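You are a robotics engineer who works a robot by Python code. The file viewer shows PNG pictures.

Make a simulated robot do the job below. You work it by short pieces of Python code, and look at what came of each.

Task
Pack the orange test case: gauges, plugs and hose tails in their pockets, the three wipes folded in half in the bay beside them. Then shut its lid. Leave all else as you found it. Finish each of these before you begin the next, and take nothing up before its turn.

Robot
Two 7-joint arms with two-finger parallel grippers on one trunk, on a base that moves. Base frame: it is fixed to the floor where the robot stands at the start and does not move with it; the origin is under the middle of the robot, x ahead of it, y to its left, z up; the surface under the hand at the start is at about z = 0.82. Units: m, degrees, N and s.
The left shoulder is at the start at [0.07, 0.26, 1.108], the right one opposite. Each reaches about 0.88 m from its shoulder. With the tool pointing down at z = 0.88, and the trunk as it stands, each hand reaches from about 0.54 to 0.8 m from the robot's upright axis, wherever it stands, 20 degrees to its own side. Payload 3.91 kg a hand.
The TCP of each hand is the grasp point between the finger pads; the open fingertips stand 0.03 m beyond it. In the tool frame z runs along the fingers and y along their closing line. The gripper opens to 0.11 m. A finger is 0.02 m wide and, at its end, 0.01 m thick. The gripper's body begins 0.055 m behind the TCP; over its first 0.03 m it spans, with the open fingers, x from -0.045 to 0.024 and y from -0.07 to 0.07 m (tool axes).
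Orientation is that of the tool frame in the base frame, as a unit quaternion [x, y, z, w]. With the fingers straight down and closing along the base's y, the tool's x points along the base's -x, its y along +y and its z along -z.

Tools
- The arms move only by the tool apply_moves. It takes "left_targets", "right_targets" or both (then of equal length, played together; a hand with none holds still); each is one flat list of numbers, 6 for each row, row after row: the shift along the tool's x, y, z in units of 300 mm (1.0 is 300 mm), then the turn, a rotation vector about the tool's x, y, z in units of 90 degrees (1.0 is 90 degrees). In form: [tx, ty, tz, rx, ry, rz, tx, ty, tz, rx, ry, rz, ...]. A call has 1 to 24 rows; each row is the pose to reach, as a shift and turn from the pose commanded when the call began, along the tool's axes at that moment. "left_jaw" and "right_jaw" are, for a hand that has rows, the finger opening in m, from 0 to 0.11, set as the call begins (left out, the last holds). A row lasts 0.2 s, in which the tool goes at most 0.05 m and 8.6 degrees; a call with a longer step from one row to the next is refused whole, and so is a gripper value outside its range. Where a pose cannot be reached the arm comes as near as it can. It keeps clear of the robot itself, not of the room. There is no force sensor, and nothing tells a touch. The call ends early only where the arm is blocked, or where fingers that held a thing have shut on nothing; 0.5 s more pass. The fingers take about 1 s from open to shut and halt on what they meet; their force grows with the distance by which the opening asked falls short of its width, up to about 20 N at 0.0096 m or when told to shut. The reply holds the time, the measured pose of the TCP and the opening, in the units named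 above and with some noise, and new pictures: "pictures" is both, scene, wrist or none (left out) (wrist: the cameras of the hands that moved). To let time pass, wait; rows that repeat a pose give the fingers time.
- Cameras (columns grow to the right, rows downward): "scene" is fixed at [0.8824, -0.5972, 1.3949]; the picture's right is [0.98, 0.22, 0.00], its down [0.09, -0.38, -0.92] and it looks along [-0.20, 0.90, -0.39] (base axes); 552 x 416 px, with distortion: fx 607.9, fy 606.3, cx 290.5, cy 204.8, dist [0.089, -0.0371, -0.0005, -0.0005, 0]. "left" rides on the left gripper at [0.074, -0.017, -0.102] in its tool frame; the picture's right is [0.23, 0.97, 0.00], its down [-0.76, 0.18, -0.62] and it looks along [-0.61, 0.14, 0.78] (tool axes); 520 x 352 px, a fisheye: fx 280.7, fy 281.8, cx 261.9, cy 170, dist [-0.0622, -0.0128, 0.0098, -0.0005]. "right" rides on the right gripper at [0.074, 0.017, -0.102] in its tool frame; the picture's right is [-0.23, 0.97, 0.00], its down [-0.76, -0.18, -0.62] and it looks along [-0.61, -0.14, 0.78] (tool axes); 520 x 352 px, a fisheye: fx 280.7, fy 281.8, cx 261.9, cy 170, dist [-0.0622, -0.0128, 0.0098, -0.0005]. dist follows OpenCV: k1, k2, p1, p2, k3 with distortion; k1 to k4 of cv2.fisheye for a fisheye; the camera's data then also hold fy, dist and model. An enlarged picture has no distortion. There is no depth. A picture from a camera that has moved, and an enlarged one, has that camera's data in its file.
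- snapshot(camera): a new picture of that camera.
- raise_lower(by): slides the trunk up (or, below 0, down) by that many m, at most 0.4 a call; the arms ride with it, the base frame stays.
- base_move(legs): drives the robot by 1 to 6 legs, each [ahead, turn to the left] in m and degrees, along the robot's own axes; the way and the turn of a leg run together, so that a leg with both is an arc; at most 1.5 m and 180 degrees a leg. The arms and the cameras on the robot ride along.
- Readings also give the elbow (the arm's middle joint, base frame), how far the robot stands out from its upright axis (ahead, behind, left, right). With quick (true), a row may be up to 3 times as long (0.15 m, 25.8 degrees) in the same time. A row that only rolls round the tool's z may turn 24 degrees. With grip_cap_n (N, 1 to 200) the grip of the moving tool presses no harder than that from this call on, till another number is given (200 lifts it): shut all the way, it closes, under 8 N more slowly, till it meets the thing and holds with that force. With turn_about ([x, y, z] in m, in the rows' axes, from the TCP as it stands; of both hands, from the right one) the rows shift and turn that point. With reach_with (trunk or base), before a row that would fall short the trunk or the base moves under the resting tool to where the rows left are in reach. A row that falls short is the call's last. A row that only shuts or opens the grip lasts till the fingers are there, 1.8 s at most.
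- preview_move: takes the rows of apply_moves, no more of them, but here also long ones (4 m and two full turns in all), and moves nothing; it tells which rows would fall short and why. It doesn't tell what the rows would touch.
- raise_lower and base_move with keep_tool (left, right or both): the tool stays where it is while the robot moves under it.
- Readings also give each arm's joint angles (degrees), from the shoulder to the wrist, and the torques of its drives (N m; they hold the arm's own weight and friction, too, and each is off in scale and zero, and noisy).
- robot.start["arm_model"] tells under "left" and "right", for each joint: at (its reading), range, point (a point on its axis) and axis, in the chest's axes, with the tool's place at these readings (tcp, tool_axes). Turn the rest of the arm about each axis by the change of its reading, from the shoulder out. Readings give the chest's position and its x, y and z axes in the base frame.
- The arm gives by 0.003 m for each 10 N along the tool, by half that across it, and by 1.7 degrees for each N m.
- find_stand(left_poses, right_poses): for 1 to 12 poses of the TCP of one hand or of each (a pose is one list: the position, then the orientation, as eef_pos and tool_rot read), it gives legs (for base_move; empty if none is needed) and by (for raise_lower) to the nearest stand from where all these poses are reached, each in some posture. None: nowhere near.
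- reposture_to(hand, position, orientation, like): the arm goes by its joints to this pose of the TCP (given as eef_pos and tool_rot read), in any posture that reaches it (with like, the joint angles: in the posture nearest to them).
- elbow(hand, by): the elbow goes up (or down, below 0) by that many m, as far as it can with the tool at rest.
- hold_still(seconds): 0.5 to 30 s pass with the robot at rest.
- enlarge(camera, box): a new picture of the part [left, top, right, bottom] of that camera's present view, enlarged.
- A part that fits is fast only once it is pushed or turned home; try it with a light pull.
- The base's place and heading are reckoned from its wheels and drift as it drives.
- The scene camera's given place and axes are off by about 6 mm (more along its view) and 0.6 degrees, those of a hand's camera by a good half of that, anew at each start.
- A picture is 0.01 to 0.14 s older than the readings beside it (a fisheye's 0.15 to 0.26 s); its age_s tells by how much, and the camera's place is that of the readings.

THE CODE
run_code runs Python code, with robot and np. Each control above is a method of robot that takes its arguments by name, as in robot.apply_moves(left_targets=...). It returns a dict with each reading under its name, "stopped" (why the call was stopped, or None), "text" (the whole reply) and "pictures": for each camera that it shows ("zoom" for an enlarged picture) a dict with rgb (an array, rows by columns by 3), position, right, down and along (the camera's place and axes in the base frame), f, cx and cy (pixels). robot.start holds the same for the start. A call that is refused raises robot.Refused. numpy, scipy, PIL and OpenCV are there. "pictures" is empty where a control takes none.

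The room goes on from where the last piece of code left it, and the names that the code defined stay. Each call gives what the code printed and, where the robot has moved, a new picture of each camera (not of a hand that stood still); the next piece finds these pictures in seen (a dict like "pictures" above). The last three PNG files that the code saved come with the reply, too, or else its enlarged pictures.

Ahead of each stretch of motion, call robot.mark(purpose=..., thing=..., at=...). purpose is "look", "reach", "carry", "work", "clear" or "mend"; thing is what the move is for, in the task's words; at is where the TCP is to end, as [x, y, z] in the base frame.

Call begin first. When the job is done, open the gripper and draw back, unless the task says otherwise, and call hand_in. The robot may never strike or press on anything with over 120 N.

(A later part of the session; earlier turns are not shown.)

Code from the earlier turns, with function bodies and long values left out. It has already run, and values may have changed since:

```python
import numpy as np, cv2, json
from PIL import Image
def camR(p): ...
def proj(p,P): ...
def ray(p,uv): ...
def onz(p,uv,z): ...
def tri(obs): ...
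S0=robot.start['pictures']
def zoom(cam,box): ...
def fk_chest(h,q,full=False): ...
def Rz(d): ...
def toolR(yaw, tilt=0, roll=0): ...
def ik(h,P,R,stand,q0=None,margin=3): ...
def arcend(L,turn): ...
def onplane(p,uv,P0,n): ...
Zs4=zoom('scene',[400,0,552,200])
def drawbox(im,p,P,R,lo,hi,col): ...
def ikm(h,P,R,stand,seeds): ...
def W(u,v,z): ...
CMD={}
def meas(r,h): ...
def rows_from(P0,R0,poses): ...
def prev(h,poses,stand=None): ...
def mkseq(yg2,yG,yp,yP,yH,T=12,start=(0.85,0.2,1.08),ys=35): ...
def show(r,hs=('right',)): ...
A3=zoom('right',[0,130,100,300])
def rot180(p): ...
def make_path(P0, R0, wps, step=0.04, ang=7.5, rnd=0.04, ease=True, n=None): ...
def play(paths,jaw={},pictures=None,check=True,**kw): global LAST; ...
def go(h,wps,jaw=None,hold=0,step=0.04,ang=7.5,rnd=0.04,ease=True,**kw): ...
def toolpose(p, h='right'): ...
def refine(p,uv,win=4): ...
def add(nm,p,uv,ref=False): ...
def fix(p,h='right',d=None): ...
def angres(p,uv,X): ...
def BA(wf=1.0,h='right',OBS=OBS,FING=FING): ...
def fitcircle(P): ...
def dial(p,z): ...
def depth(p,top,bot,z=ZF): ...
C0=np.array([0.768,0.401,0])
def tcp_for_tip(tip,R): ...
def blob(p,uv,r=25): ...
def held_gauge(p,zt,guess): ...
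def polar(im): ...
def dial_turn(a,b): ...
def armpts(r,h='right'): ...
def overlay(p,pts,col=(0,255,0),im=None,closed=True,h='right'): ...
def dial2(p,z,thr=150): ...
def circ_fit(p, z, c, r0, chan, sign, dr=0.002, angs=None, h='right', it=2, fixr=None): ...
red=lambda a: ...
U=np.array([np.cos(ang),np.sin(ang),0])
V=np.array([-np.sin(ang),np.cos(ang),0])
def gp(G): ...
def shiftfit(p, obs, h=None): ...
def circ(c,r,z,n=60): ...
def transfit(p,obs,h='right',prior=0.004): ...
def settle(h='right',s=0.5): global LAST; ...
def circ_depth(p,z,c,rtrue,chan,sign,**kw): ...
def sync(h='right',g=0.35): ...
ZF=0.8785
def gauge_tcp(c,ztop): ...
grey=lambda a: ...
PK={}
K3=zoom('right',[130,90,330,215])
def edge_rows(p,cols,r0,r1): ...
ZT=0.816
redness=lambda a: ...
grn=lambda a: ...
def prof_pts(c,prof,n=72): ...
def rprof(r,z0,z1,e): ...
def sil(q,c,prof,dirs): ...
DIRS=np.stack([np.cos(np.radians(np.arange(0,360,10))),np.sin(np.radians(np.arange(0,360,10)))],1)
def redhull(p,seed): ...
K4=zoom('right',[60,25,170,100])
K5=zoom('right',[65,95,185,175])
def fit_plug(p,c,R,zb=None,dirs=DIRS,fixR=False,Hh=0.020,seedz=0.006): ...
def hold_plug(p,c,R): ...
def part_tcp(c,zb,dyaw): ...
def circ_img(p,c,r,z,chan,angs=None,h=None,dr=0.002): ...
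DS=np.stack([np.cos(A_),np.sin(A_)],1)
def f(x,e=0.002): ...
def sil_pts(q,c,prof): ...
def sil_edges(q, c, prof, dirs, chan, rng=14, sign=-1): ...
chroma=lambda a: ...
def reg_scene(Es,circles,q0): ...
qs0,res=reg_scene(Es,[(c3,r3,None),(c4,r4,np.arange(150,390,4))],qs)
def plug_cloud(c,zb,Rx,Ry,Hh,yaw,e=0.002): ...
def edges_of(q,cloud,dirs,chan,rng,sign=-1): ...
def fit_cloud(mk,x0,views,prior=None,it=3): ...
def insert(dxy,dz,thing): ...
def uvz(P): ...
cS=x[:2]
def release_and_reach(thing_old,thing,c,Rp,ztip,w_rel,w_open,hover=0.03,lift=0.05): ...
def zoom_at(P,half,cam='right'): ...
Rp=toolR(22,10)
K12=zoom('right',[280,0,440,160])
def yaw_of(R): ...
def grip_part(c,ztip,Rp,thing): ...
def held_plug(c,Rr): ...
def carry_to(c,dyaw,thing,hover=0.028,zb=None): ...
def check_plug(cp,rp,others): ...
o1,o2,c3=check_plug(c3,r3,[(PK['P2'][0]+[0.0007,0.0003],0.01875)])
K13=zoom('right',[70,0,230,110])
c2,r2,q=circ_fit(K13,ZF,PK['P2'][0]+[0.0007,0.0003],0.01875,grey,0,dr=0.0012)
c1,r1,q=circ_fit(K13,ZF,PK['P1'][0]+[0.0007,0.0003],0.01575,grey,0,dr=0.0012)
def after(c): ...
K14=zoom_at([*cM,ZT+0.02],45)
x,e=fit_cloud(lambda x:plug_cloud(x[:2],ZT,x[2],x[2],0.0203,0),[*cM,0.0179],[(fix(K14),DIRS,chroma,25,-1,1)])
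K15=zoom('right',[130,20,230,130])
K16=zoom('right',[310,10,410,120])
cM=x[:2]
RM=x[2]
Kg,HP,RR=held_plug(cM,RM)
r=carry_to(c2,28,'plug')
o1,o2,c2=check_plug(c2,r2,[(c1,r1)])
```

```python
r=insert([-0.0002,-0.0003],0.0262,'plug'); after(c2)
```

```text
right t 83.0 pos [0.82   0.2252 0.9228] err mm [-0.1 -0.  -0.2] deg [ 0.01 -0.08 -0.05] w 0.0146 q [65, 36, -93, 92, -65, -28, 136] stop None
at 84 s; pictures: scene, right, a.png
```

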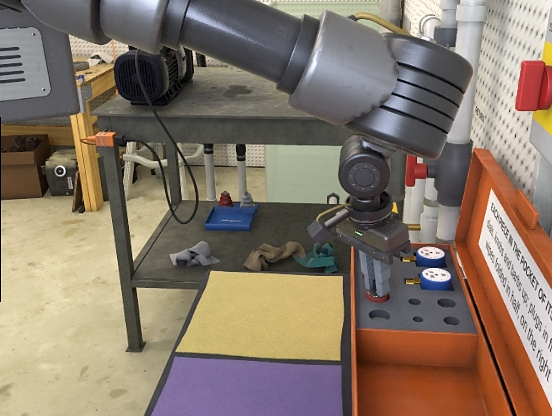

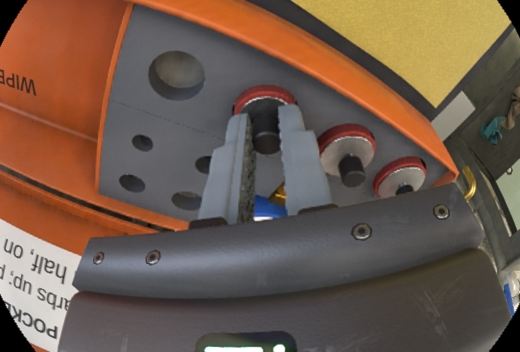

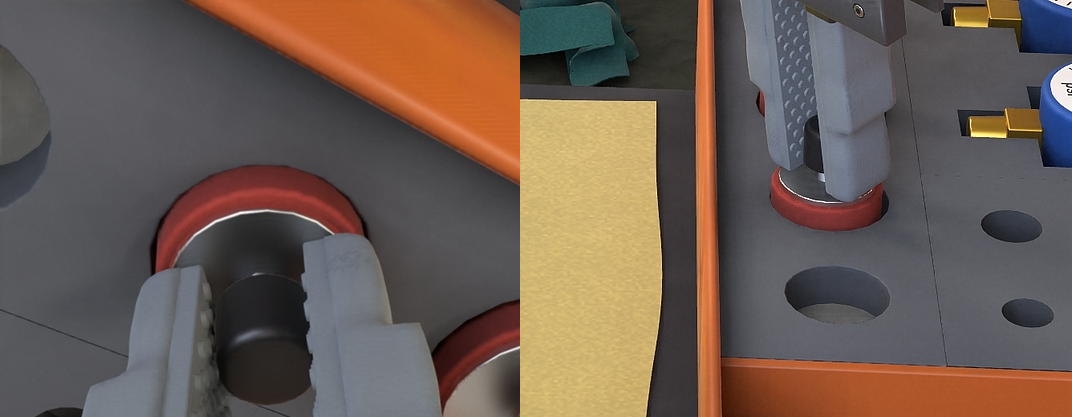

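```python
r=release_and_reach('plug','plug',cS,Rp,ZT+0.026,0.03,0.032)
K17=zoom_at([*cS,ZT+0.02],42)
x,e=fit_cloud(lambda x:plug_cloud(x[:2],ZT,x[2],x[2],0.0203,0),[*cS,0.0149],[(fix(K17),DIRS,chroma,25,-1,1)]); print('small',x.round(4),e)
K18=zoom('right',[140,45,220,135]); K19=zoom('right',[300,50,400,170]); K20=zoom('right',[225,110,325,210])
Image.fromarray(np.vstack([np.hstack([overlay(K17,circ(x[:2],x[2],ZT+0.019)),K18['rgb']]),np.hstack([K19['rgb'],K20['rgb']])])).save('a.png')
```

```text
right t 84.1 pos [0.82   0.2253 0.9227] err mm [ 0.7  0.1 -0.2] deg [-0.02 -0.04 -0.02] w 0.0306 q [65, 36, -93, 92, -65, -28, 135] stop None
right t 88.2 pos [ 0.865  -0.307   0.9014] err mm [ 1.9 -0.5 -0.1] deg [0.22 0.1  0.48] w 0.0306 q [45, 94, -117, 97, -9, -7, 110] stop None
small [ 0.8676 -0.3034  0.0148] 0.25
at 89 s; pictures: scene, right, a.png
```

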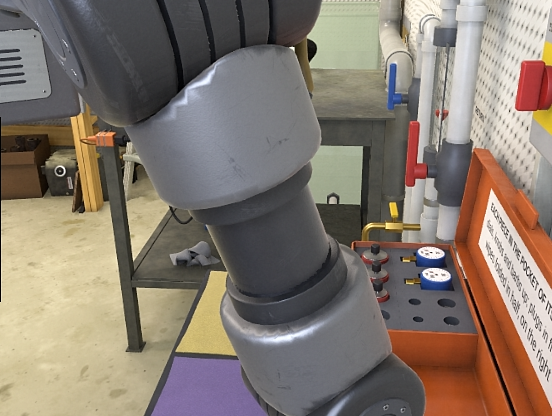

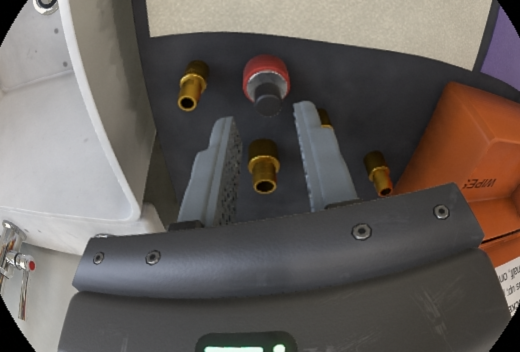

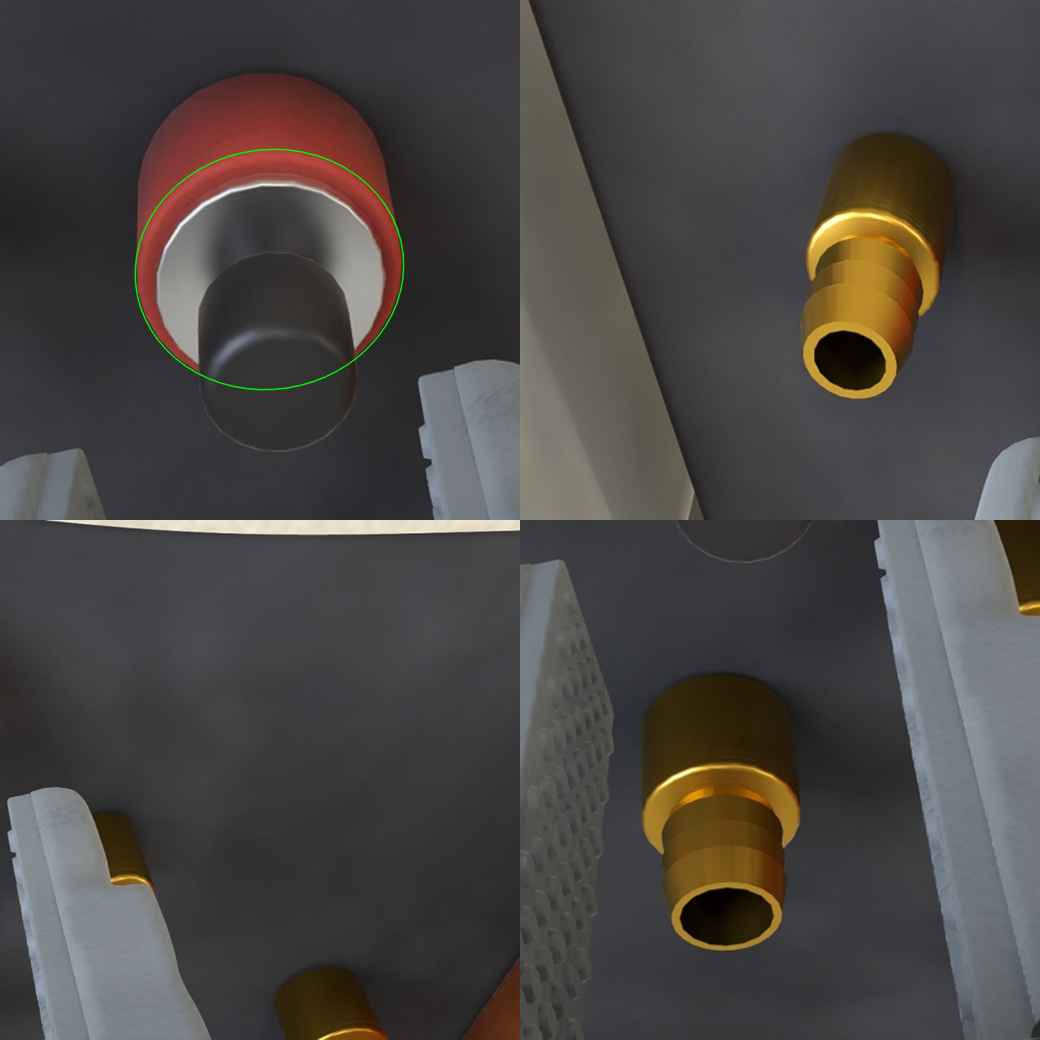

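```python
cS=x[:2]; RS=x[2]
r=grip_part(cS,ZT+0.0255,Rp,'plug')
Kg,HP,RR=held_plug(cS,RS); print(HP[0])
assert 0.011<r['right_width']<0.017
r=carry_to(c1,26,'plug')
o1,o2,c1=check_plug(c1,r1,[(PK['T3'][0],PK['T3'][1])])
Image.fromarray(Kg['rgb']).save('b.png')
```

```text
right t 89.8 pos [ 0.8623 -0.3052  0.8715] err mm [-0.5  0.2  0.5] deg [ 0.15  0.1  -0.11] w 0.0306 q [42, 90, -120, 93, -3, -7, 113] stop None
right t 90.4 pos [ 0.8623 -0.3054  0.871 ] err mm [-0.5  0.  -0. ] deg [ 0.15  0.1  -0.11] w 0.0237 q [42, 90, -120, 93, -3, -7, 113] stop None
gripped [ 0.8676 -0.3035  0.0148  0.0149] 0.25 moved mm [ 0. -0.]
[ 0.00372769 -0.0004575   0.05517202]
Traceback (most recent call last):
  File "code66", line 5, in <module>
    assert 0.011<r['right_width']<0.017
           ^^^^^^^^^^^^^^^^^^^^^^^^^^^^
AssertionError
at 90 s; pictures: scene, right, 303_zoom.png
```

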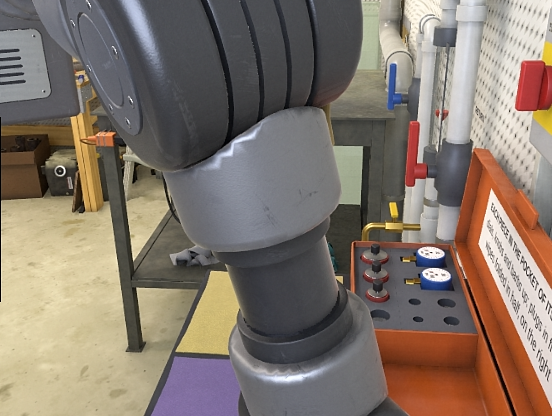

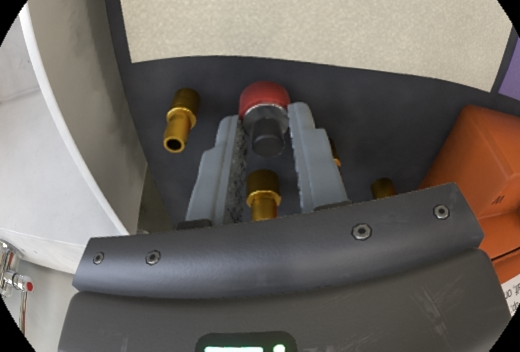

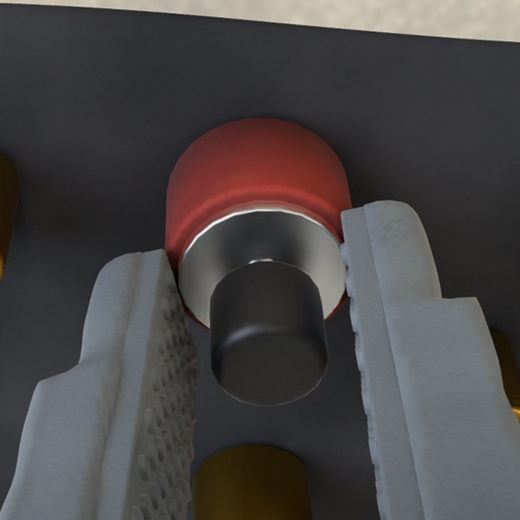

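```python
LAST=robot.hold_still(seconds=0.6); print(LAST['right_width'],LAST['right_eef_pos'])
Image.fromarray(zoom('right',[205,55,325,190])['rgb']).save('a.png')
```

```text
0.0237 [0.8623, -0.3053, 0.871]
at 91 s; pictures: scene, a.png
```

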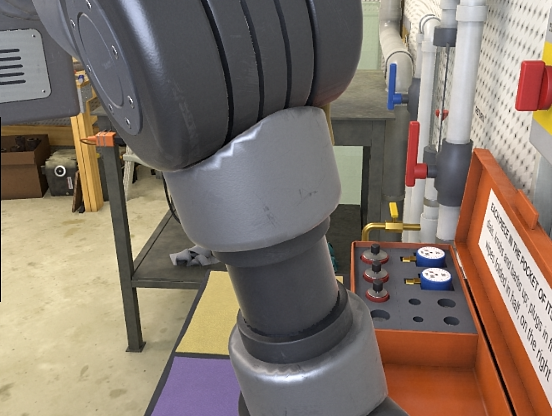

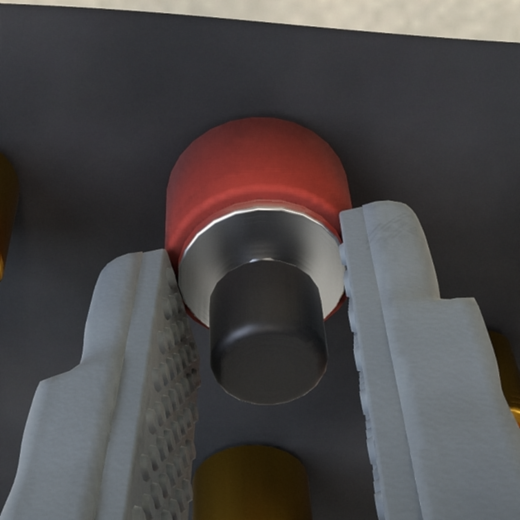

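```python
P0,R0=CMD['right']
robot.mark(purpose='mend',thing='plug',at=(P0+[0,0,0.004]).tolist())
r=play({'right':[(P0,R0)]},{'right':0.031})
r=play({'right':[(P0+[0,0,0.004],R0)]})
r=play({'right':[CMD['right']]},{'right':0.0}); sync()
Kg,HP,RR=held_plug(cS,RS); print(HP[0])
assert 0.011<r['right_width']<0.017
r=carry_to(c1,26,'plug')
o1,o2,c1=check_plug(c1,r1,[(PK['T3'][0],PK['T3'][1])])
Image.fromarray(Kg['rgb']).save('b.png')
```

```text
right t 91.8 pos [ 0.8625 -0.3054  0.8719] err mm [ 0.5 -0.   0.9] deg [-0.01  0.06 -0.09] w 0.0306 q [42, 90, -120, 93, -4, -7, 113] stop None
right t 92.4 pos [ 0.8628 -0.3054  0.8752] err mm [ 0.8 -0.   0.2] deg [-0.01  0.06 -0.09] w 0.0306 q [43, 90, -119, 94, -4, -7, 113] stop None
right t 93.2 pos [ 0.863  -0.3053  0.8751] err mm [1.  0.1 0.1] deg [-0.01  0.06 -0.09] w 0.0146 q [43, 90, -119, 94, -4, -7, 113] stop None
gripped [ 0.8676 -0.3036  0.0148  0.0149] 0.24 moved mm [-0.1 -0.1]
[ 0.00523977 -0.00021825  0.05902028]
right t 97.3 pos [0.8277 0.173  0.9508] err mm [-0.3  0.4 -1.2] deg [-0.28  0.19  0.07] w 0.0146 q [65, 45, -90, 102, -69, -28, 139] stop None
pocket [0.8313 0.177 ] 0.9473684210526315 moved [-0.2  0.7]
by the pick   [-0.5 -0.4 13.8]
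hand camera   [-0.4 -0.4] 0.25
code36:14: RuntimeWarning: Mean of empty slice.
  return c,r0,float((np.abs(s.fun)<2).mean())
numpy/_core/_methods.py:144: RuntimeWarning: invalid value encountered in scalar divide
  ret = ret.dtype.type(ret / rcount)
both cameras  [-0.9 -0.9 14.5] 0.0143 0.43 [-0.8 -0.   0.8  0. ]
at 98 s; pictures: scene, right, a.png, b.png
```

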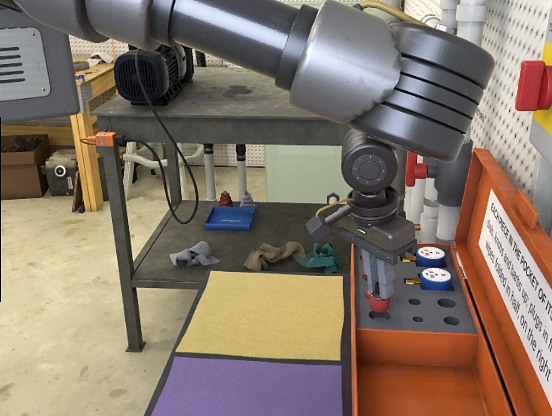

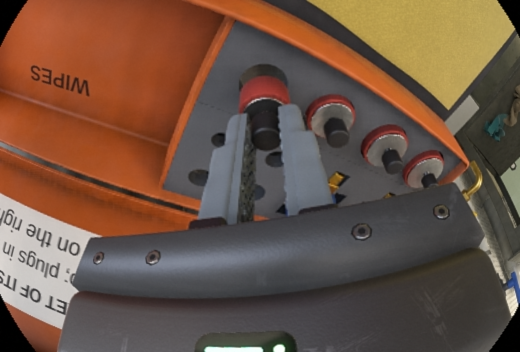

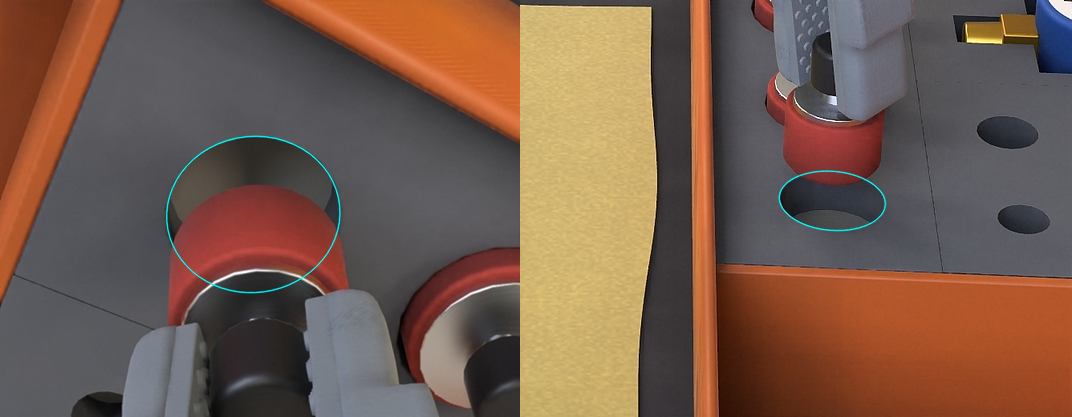

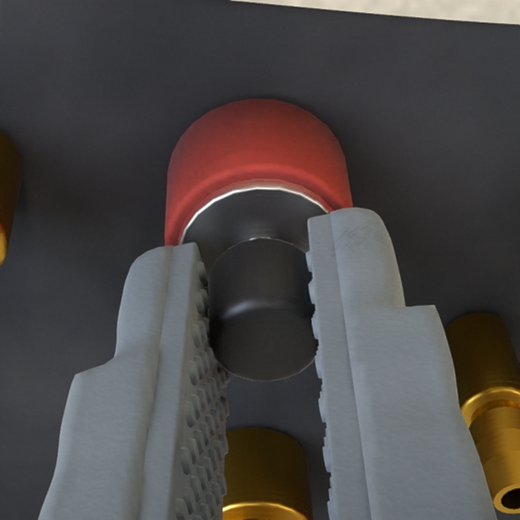

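```python
print(uvz(armpts(LAST)[3:]))
r=insert([0.0008,0.0008],0.0272,'plug'); after(c1)
brass=lambda a:(a[:,:,0]-a[:,:,2])
lum=lambda a:a[:,:,0]+a[:,:,1]
# bore rims of the tails in settled views
def rim(p,uv,z,r0):
    c,r_,q=circ_fit(p,z,onz(fix(p),[uv],z)[0],r0,red,1,dr=0.0016); return proj(fix(p),np.r_[c,z])[0],r_,q
TV={'tb':[(K15,(298,402),0.0072),(K20,(207,397),0.0072),(K12,(221,417),0.0072),(K5,(407,347),0.0072)],'ts':[(K18,(330,361),0.0042),(K4,(173,360),0.0042),(K12,(111,66),0.0042)],'tt':[(K12,(457,286),0.0028),(K3,(183,181),0.0028)],'tm':[(K3,(384,290),0.0052),(K16,(179,500),0.0052)]}
TL={}
for n,L_ in TV.items():
    ob=[(fix(p),rim(p,uv,0.855,r0)[0]) for p,uv,r0 in L_]; TL[n]=tri(ob)[0]; print(n,tri(ob),[np.round(rim(p,uv,0.855,r0)[1:],4).tolist() for p,uv,r0 in L_],uvz(TL[n]))
for n in PK: print(n,uvz(np.r_[PK[n][0],0]))
```

```text
[[ 0.0357 -0.4882  1.2751]
 [ 0.034  -0.2632  1.2104]
 [ 0.0063 -0.2551  1.1384]
 [ 0.0132 -0.2489  1.0842]]
right t 99.2 pos [0.8288 0.1739 0.9238] err mm [ 0.5  0.1 -0.4] deg [-0.23  0.11  0.13] w 0.0146 q [62, 44, -91, 98, -65, -29, 135] stop None
tb (array([ 0.93837015, -0.29327143,  0.85712167]), [0.0002, 0.0002, 0.0001, 0.0001]) [[0.007, 1.0], [0.0069, 1.0], [0.0069, 1.0], [0.0069, 1.0]] [[ 0.0814 -0.7102  0.8571]]
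ts (array([ 0.87045059, -0.34934131,  0.85696477]), [0.0002, 0.0002, 0.0001]) [[0.0041, 1.0], [0.004, 1.0], [0.0041, 1.0]] [[ 0.0069 -0.7573  0.857 ]]
tt (array([ 0.89631027, -0.25664582,  0.85719382]), [0.0001, 0.0001]) [[0.0029, 1.0], [0.0028, 1.0]] [[ 0.0443 -0.6686  0.8572]]
tm (array([ 0.93433962, -0.18958316,  0.85767779]), [0.0001, 0.0001]) [[0.0054, 0.9889], [0.0055, 1.0]] [[ 0.0905 -0.6069  0.8577]]
T1 [[ 0.0911 -0.238   0.    ]]
T2 [[ 0.091  -0.1896  0.    ]]
T3 [[ 0.1395 -0.238   0.    ]]
T4 [[ 0.1394 -0.1896  0.    ]]
P1 [[ 0.0343 -0.2316  0.    ]]
P2 [[ 0.0342 -0.1774  0.    ]]
P3 [[ 0.034  -0.1174  0.    ]]
P4 [[ 0.0339 -0.0514  0.    ]]
at 100 s; pictures: scene, right, a.png
```

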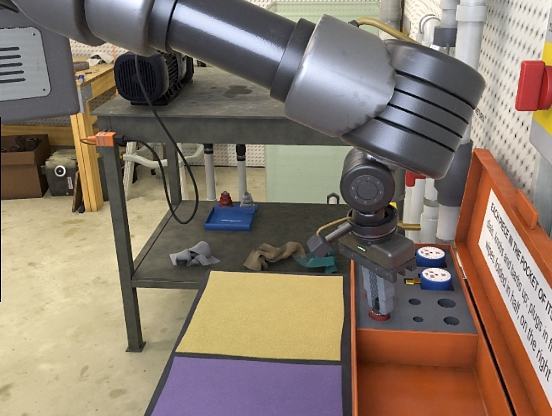

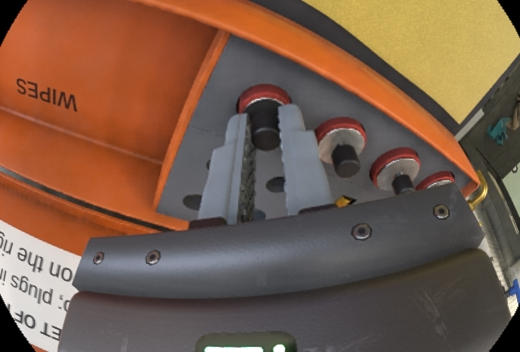

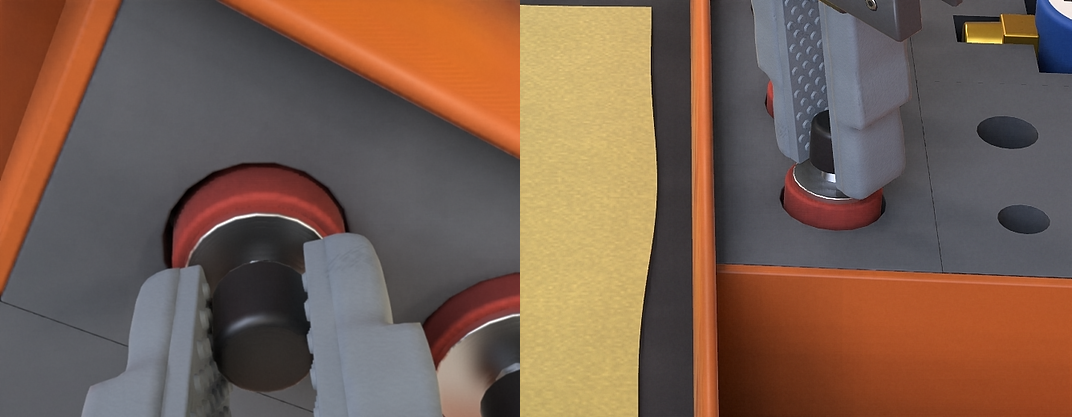

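```python
Rcorr=camR(qs0).T@camR(S0['scene'])
def sfix(p):
    q=dict(p); Rn=Rcorr@camR(p).T; q['right'],q['down'],q['along']=Rn.T; return q
X_,e=tri([(sfix(Zs4),(450,282)),(fix(A3),(112,96))]); print('box corner',uvz(X_),e)
X_,e=tri([(sfix(Zs4),(455,246)),(fix(A3),(57,122))]); print('yellow corner',uvz(X_),e); uf=uvz(X_)[0,0]
print('face',uvz(onplane(sfix(Zs4),[(492,14),(449,280),(503,345),(478,87),(528,112),(504,289),(483,185)],C0+U*uf,U)))
for v in (-0.33,-0.36): print('handle',uvz(onplane(sfix(Zs4),[(432,128),(421,230)],C0+V*v,V)))
sp=sfix(robot.snapshot(camera='scene')['pictures']['scene']); ap=armpts(LAST); im=sp['rgb'].copy()
for P,rad in zip(ap[3:],(0.065,0.065,0.05,0.04)):
    uv=proj(sp,P)[0]; dist=(P-sp['position'])@sp['along']; cv2.circle(im,tuple(uv.round().astype(int)),int(rad/dist*608),(0,255,0),1)
Image.fromarray(im).resize((1104,832)).save('a.png')
pv=prev('right',[(CMD['right'][0]+[0,0,0.05],CMD['right'][1])]); print({k:v for k,v in pv.items() if k!='pictures'})
```

```text
box corner [[ 0.1911 -0.306   1.1782]] [0.0029, 0.0029]
yellow corner [[ 0.1907 -0.313   1.2035]] [0.0005, 0.0005]
face [[ 0.1907 -0.3218  1.3233]
 [ 0.1907 -0.3094  1.183 ]
 [ 0.1907 -0.4084  1.181 ]
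 [ 0.1907 -0.3149  1.287 ]
 [ 0.1907 -0.3944  1.2881]
 [ 0.1907 -0.3981  1.2056]
 [ 0.1907 -0.3449  1.2434]]
handle [[ 0.1664 -0.33    1.2693]
 [ 0.1671 -0.33    1.2164]]
handle [[ 0.1584 -0.36    1.2749]
 [ 0.1591 -0.36    1.2244]]
{'stopped': None, 'text': 'every row is in reach', 'every row is in reach': ''}
at 100 s; pictures: scene, a.png
```

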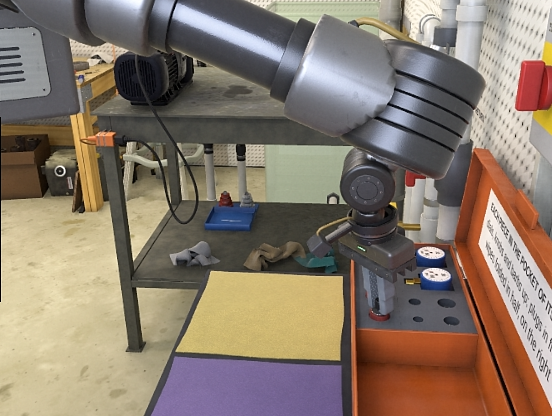

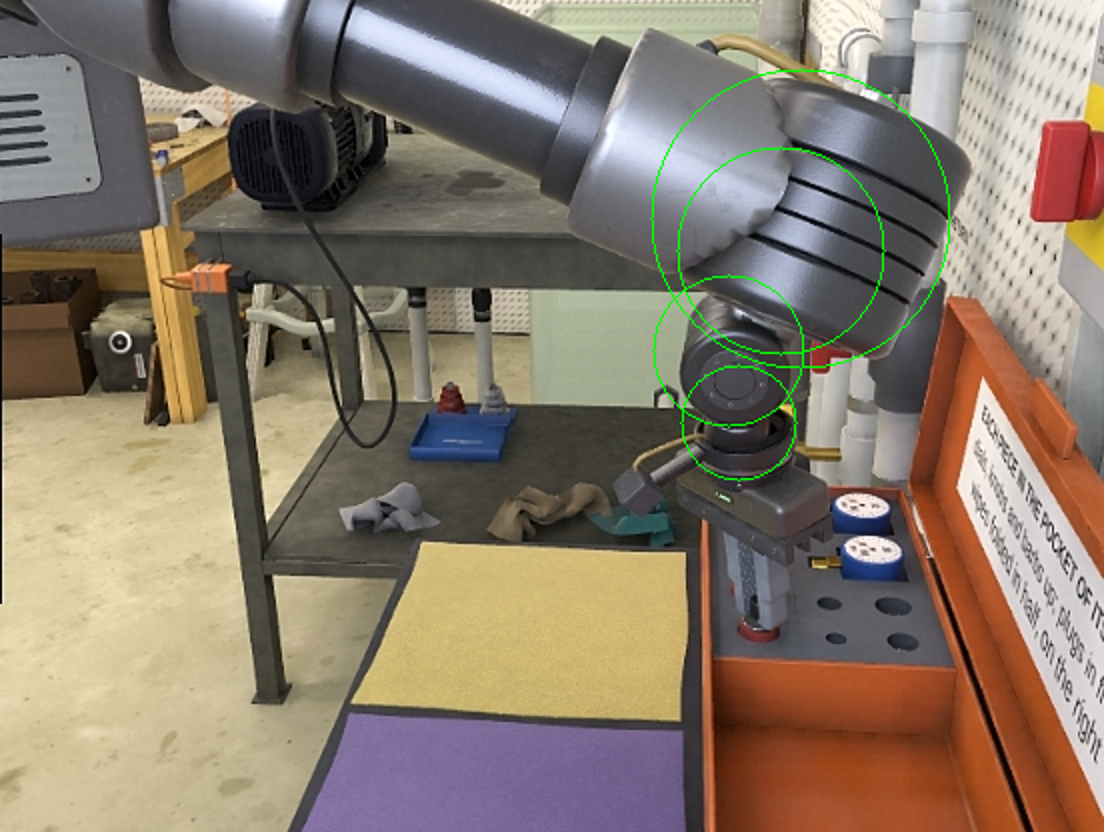

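```python
bch=lambda a:(a[:,:,0]-a[:,:,2])/(a[:,:,0]+25)
def tail_cloud(c,zb,Rb,Hh=0.0205): return prof_pts(c,rprof(Rb,zb,zb+Hh,0.001),120)
A_=np.radians(np.arange(190,351,8)); DT=np.stack([np.cos(A_),np.sin(A_)],1)
for n,p,R0_ in [('tb',K15,0.0125),('tb',K20,0.0125),('ts',K18,0.0085),('tt',K12,0.0065),('tm',K16,0.0105),('tm',K3,0.0105)]:
    x,e=fit_cloud(lambda x:tail_cloud(TL[n][:2],x[0],x[1]),[ZT+0.001,R0_],[(fix(p),DT,bch,10,-1,1)]); print(n,x.round(4),e)
Rt_=toolR(18,20); ZTIP=0.8465
r=release_and_reach('plug','hose tail',TL['tb'],Rt_,ZTIP,0.03,0.034,hover=0.028)
K21=zoom_at([*TL['tb'][:2],ZT+0.02],42); Image.fromarray(K21['rgb']).save('a.png')
print(uvz(armpts(LAST)[3:]))
```

```text
tb [0.8174 0.0126] 0.21
tb [0.8173 0.0125] 0.51
ts [0.8169 0.0083] 0.23
tt [0.8178 0.0066] 0.21
tm [0.8181 0.0103] 0.01
tm [0.818 0.01 ] 0.22
right t 100.3 pos [0.8291 0.1742 0.9239] err mm [ 0.7  0.  -0.2] deg [-0.14  0.21  0.11] w 0.0296 q [62, 44, -91, 98, -65, -29, 135] stop None
right t 104.0 pos [ 0.9276 -0.297   0.9029] err mm [-1.  -0.6  0.2] deg [-0.14 -0.09  0.09] w 0.0335 q [41, 92, -113, 91, 0, -8, 114] stop None
[[-0.0896 -0.756   1.3758]
 [-0.0126 -0.7385  1.1555]
 [ 0.007  -0.7244  1.0818]
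 [ 0.0255 -0.7211  1.0301]]
at 105 s; pictures: scene, right, a.png
```

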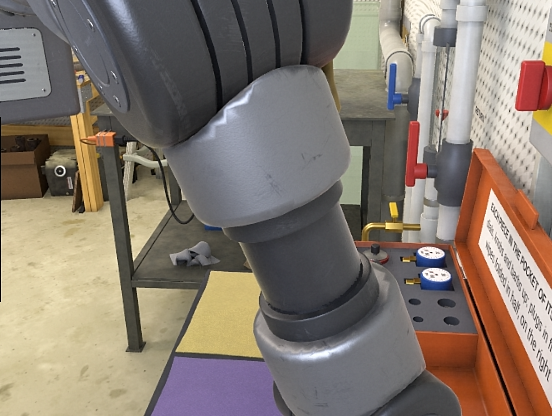

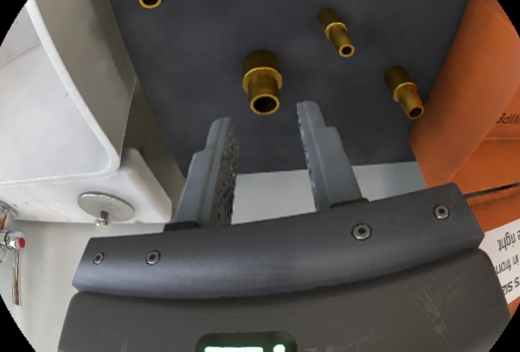

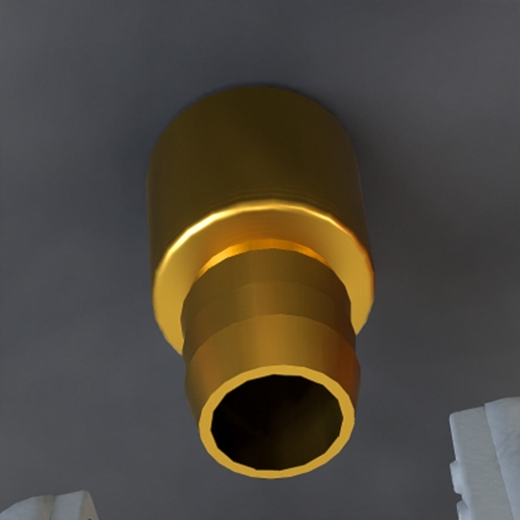

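```python
ZT=0.8172; HT=0.040
TD={'tb':(0.0125,0.00695,'T4'),'tm':(0.0102,0.00545,'T3'),'ts':(0.0083,0.00408,'T2'),'tt':(0.0066,0.00285,'T1')}
def see_tail(p,n,c,zb=None):
    zb=ZT if zb is None else zb; Rb,rb,_=TD[n]
    c1_,r_,q=circ_fit(p,zb+HT,c,rb,red,1,dr=0.002)
    x,e=fit_cloud(lambda x:tail_cloud(x[:2],zb,Rb),c1_,[(fix(p),DT,bch,14,-1,1)])
    print(n,'top',c1_.round(4),round(r_,5),round(q,2),'base',x.round(4),e); return c1_,x
ct,cb=see_tail(K21,'tb',TL['tb'][:2])
r=grip_part((ct+cb)/2,ZTIP,Rt_,'hose tail')
Kg=zoom('right',[215,65,315,185]); ct2,cb2=see_tail(Kg,'tb',ct); Image.fromarray(Kg['rgb']).save('a.png')
```

```text
tb top [ 0.9387 -0.2932] 0.00684 1.0 base [ 0.9389 -0.2931] 0.27
right t 105.5 pos [ 0.9296 -0.2961  0.8749] err mm [0.6 0.2 0.2] deg [-0.14 -0.09  0.09] w 0.0335 q [39, 87, -115, 86, 4, -8, 116] stop None
right t 106.3 pos [ 0.9295 -0.296   0.8746] err mm [ 0.5  0.3 -0.1] deg [-0.17 -0.08 -0.39] w 0.0175 q [39, 87, -115, 86, 4, -8, 117] stop None
tb top [ 0.9388 -0.2933] 0.00685 1.0 base [ 0.9389 -0.2932] 0.22
at 106 s; pictures: scene, right, a.png
```

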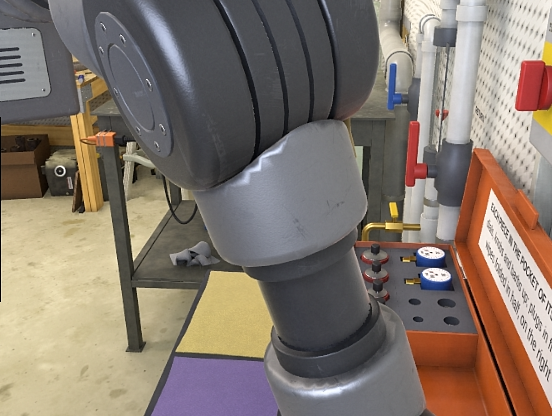

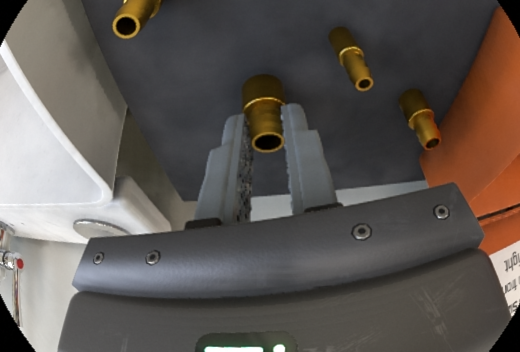

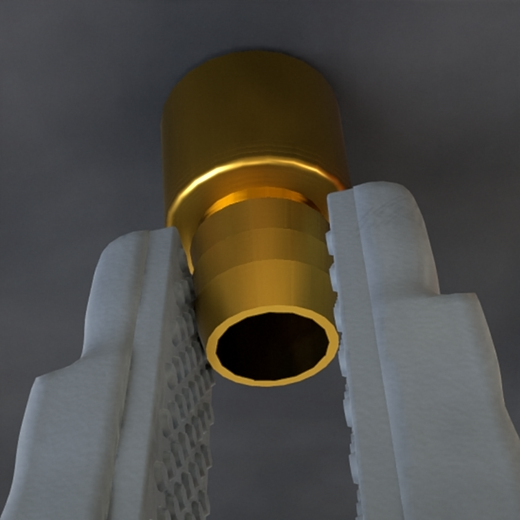

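```python
def hold_tail(p,c):
    P,Rt=toolpose(p); return (Rt.T@(np.r_[c,ZT]-P),Rt.T.copy())
def check_tail(n,others):
    Rb,rb,pk=TD[n]; cp,rp=PK[pk]
    pw=zoom('right',[215,45,315,170]); Es=zoom_at([*cp,ZF+0.012],36,'scene'); P,R=toolpose(pw); yw=yaw_of(R); Bc=P+R@HP[0]
    c,r_,q=circ_fit(pw,ZF,cp,rp,grey,0,dr=0.002,angs=np.arange(yw+180-95,yw+180+95,3),fixr=rp); print('pocket',c.round(4),round(q,2),'moved',((c-cp)*1000).round(1))
    print('by the pick  ',((Bc-np.r_[c,ZF])*1000).round(1))
    ct,cb=see_tail(pw,n,Bc[:2],Bc[2]); print('hand camera   top',((ct-c)*1000).round(1),'base',((cb-c)*1000).round(1))
    qs_,res=reg_scene(Es,[(c,rp,None)]+[(PK[o][0]+c-cp,PK[o][1],None) for o in others],qs0); qw=fix(pw)
    x2,e=fit_cloud(lambda x:tail_cloud(x[:2],x[2],Rb),[*cb,Bc[2]],[(qw,DT,bch,14,-1,0.5),(qs_,DS,bch,7,-1,1)]); print('both cameras ',((x2-np.r_[c,ZF])*1000).round(1),e,res)
    im=overlay(qs_,circ(c,rp,ZF),(0,255,255),h=None); im2=overlay(qw,circ(c,rp,ZF),(0,255,255),h=None)
    Image.fromarray(np.hstack([im2[:417],im])).save('a.png'); print(uvz(armpts(LAST)[3:5])); return cb-c,x2-np.r_[c,ZF],c
HP=hold_tail(Kg,cb2)
r=carry_to(PK['T4'][0],12,'hose tail',hover=0.026)
o1,o2,cT=check_tail('tb',['T3'])
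```

```text
right t 110.4 pos [0.9217 0.2245 0.9491] err mm [ 0.4 -1.2  0.7] deg [-0.1 -0.  -0. ] w 0.0175 q [66, 40, -90, 84, -61, -33, 142] stop None
pocket [0.9306 0.2311] 1.0 moved [0.4 0.6]
by the pick   [-0.3 -0.6 12.9]
tb top [0.93   0.2304] 0.00685 1.0 base [0.9303 0.2305] 0.47
hand camera   top [-0.6 -0.7] base [-0.3 -0.6]
both cameras  [ 0.6 -0.3 11.4] 0.25 [-0.3 -0.8  0.3  0.7]
[[ 0.0365 -0.4537  1.2729]
 [ 0.0878 -0.2373  1.2   ]]
at 111 s; pictures: scene, right, a.png
```

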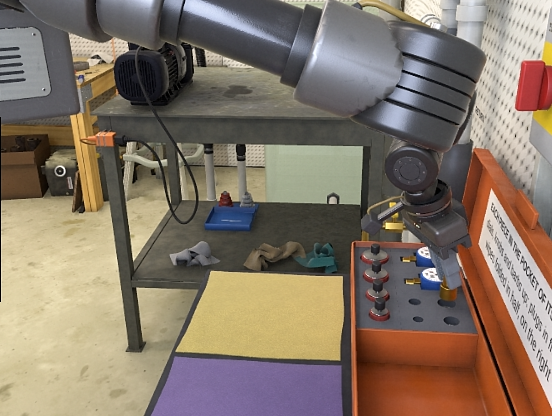

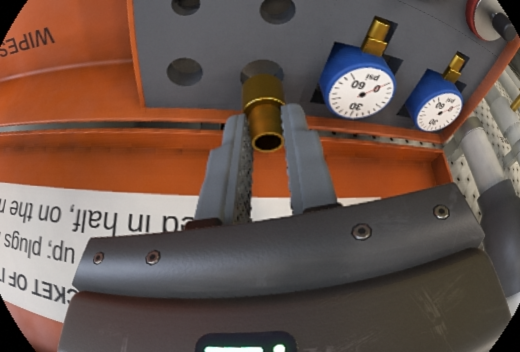

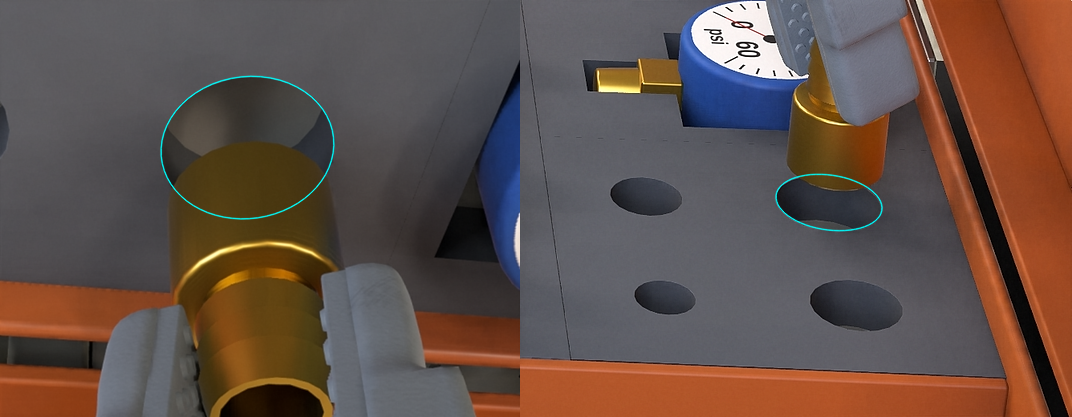

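```python
r=insert([-0.0004,0.0004],0.0248,'hose tail'); after(cT)
```

```text
right t 112.3 pos [0.9205 0.2257 0.9244] err mm [-0.3 -0.5  0.4] deg [-0.01 -0.07 -0.1 ] w 0.0175 q [64, 38, -90, 81, -57, -33, 139] stop None
at 113 s; pictures: scene, right, a.png
```

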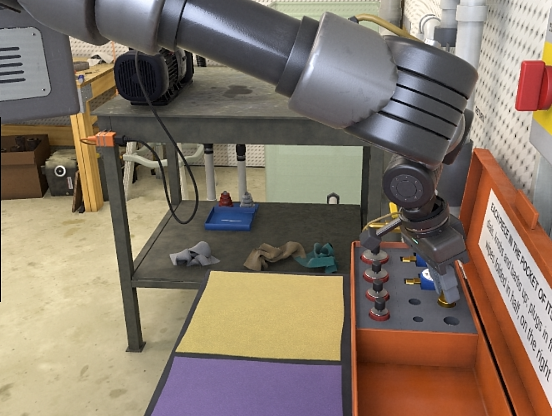

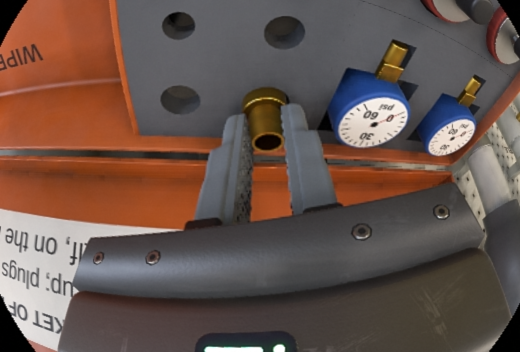

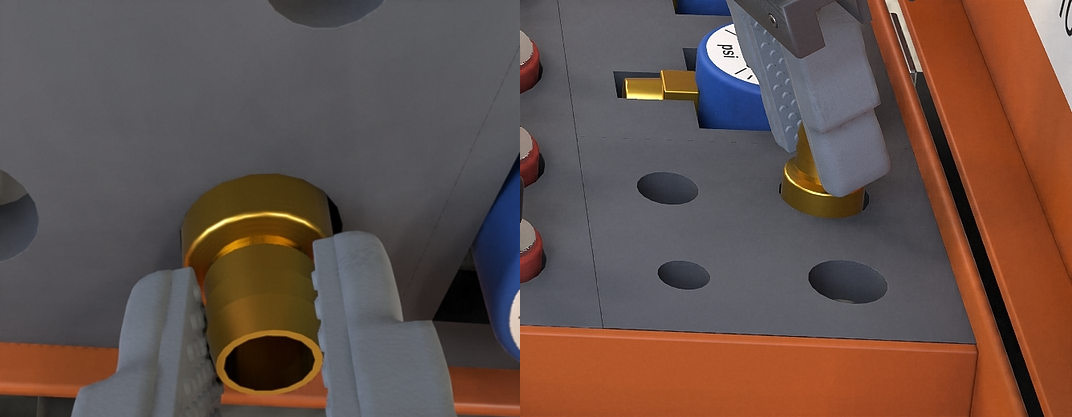

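```python
print('case right wall',uvz(onz(fix(K3),[(460,345),(497,203)],ZT+0.002)),uvz(onz(fix(K16),[(277,518),(519,5)],ZT+0.002)))
KP=zoom('right',[140,0,320,130])
for o in ('T1','T2','T3'):
    c,r_,q=circ_fit(KP,ZF,PK[o][0],PK[o][1],grey,0,dr=0.0012); print(o,((c-PK[o][0])*1000).round(1),round(r_*2,4),round(PK[o][1]*2,4),round(q,2))
r=release_and_reach('hose tail','hose tail',TL['tm'],Rt_,ZTIP,0.028,0.028,hover=0.028)
K22=zoom_at([*TL['tm'][:2],ZT+0.02],42); Image.fromarray(K22['rgb']).save('a.png')
ct,cb=see_tail(K22,'tm',TL['tm'][:2])
```

```text
case right wall [[ 0.1707 -0.5623  0.8192]
 [ 0.0832 -0.5616  0.8192]] [[ 0.1234 -0.5627  0.8192]
 [ 0.0246 -0.563   0.8192]]
T1 [0.3 0.9] 0.0154 0.0154 1.0
T2 [0.3 1.1] 0.0191 0.019 1.0
T3 [0.4 0.9] 0.0231 0.023 1.0
right t 113.3 pos [0.9208 0.2256 0.9244] err mm [ 0.7  0.1 -0.1] deg [-0.04  0.05  0.04] w 0.0285 q [64, 38, -90, 81, -57, -33, 139] stop None
right t 116.8 pos [ 0.926  -0.193   0.9018] err mm [ 1.4 -0.2 -0.9] deg [0.2  0.1  0.03] w 0.0285 q [40, 87, -100, 100, -13, -21, 119] stop None
tm top [ 0.9353 -0.1893] 0.00538 1.0 base [ 0.9353 -0.1893] 0.48
at 117 s; pictures: scene, right, a.png
```

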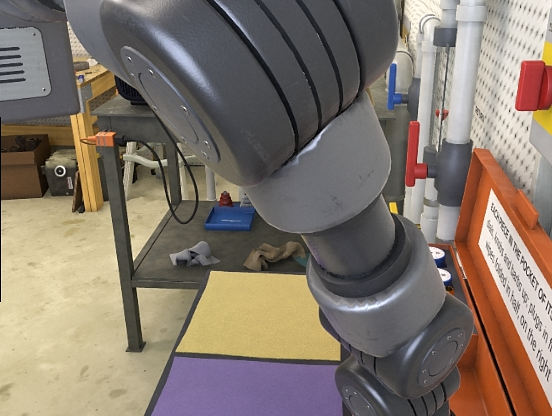

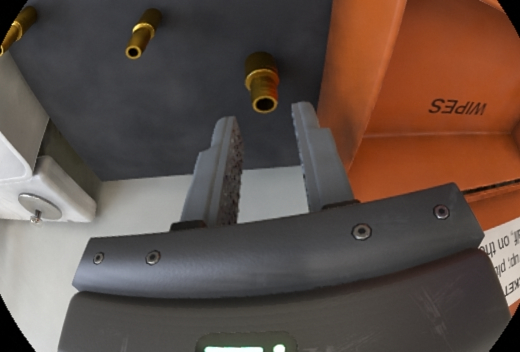

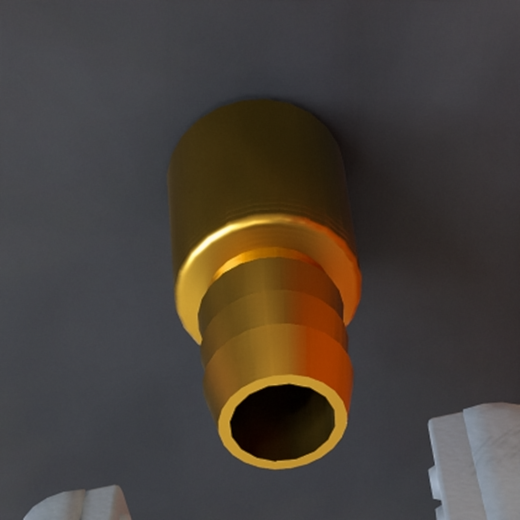

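```python
for o in ('T1','T2','T3'): PK[o]=(PK[o][0]+[0.0003,0.0008],PK[o][1])
r=grip_part((ct+cb)/2,ZTIP,Rt_,'hose tail')
Kg=zoom('right',[215,65,315,185]); ct2,cb2=see_tail(Kg,'tm',ct); Image.fromarray(Kg['rgb']).save('b.png')
assert 0.010<r['right_width']<0.017 and np.linalg.norm(ct2-cb2)<0.001
HP=hold_tail(Kg,cb2)
r=carry_to(PK['T3'][0],11,'hose tail',hover=0.025)
o1,o2,cT=check_tail('tm',['T1'])
```

```text
right t 118.4 pos [ 0.925  -0.1925  0.8751] err mm [-0.5 -0.1  0.4] deg [0.2  0.1  0.03] w 0.0285 q [37, 83, -100, 96, -10, -20, 119] stop None
right t 119.2 pos [ 0.9252 -0.1928  0.8747] err mm [-0.3 -0.4  0. ] deg [0.2  0.1  0.03] w 0.0142 q [37, 83, -100, 95, -10, -20, 119] stop None
tm top [ 0.9353 -0.1896] 0.00538 1.0 base [ 0.9351 -0.1894] 0.53
right t 122.5 pos [0.928  0.1784 0.9474] err mm [ 0.7  0.3 -0.2] deg [-0.09 -0.05  0.01] w 0.0142 q [64, 46, -88, 90, -59, -34, 140] stop None
pocket [0.9368 0.1833] 1.0 moved [0.1 0. ]
by the pick   [ 0.4  0.5 11.4]
tm top [0.9372 0.1837] 0.00538 1.0 base [0.9371 0.1837] 0.24
hand camera   top [0.4 0.3] base [0.3 0.4]
both cameras  [ 0.9  0.6 10.4] 0.27 [ 1.2 -0.  -1.2  0. ]
[[ 0.0336 -0.5019  1.2735]
 [ 0.0889 -0.2872  1.1984]]
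at 123 s; pictures: scene, right, b.png, a.png
```

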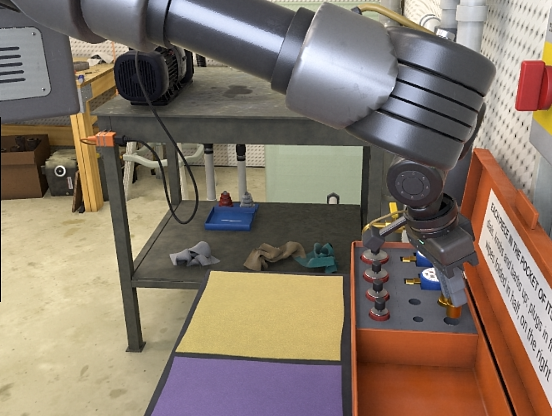

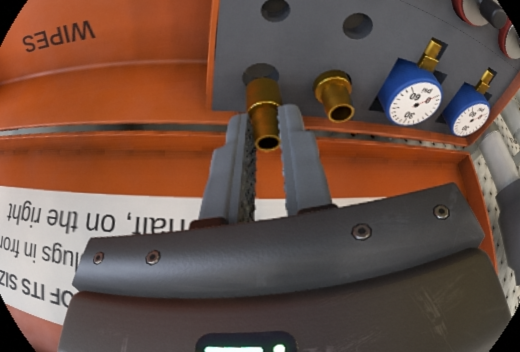

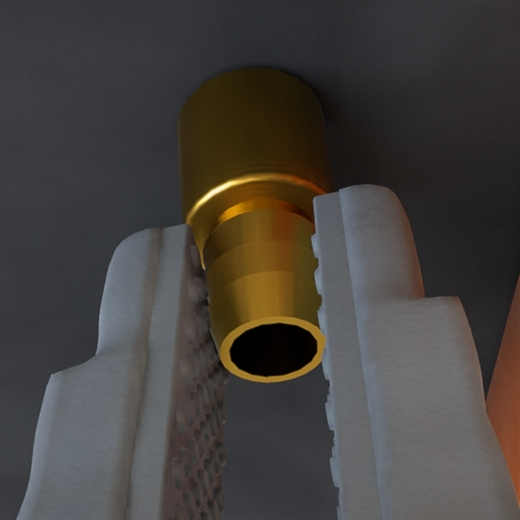

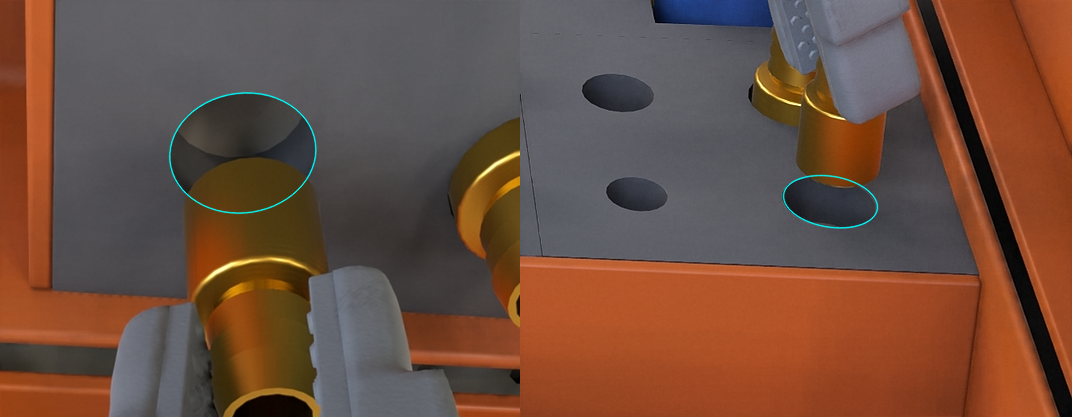

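```python
r=insert([-0.0006,-0.0005],0.0238,'hose tail'); after(cT)
```

```text
right t 124.3 pos [0.9274 0.1787 0.9245] err mm [0.3 0.5 0.8] deg [-0.06 -0.03  0.04] w 0.0142 q [61, 46, -88, 87, -55, -34, 137] stop None
at 125 s; pictures: scene, right, a.png
```

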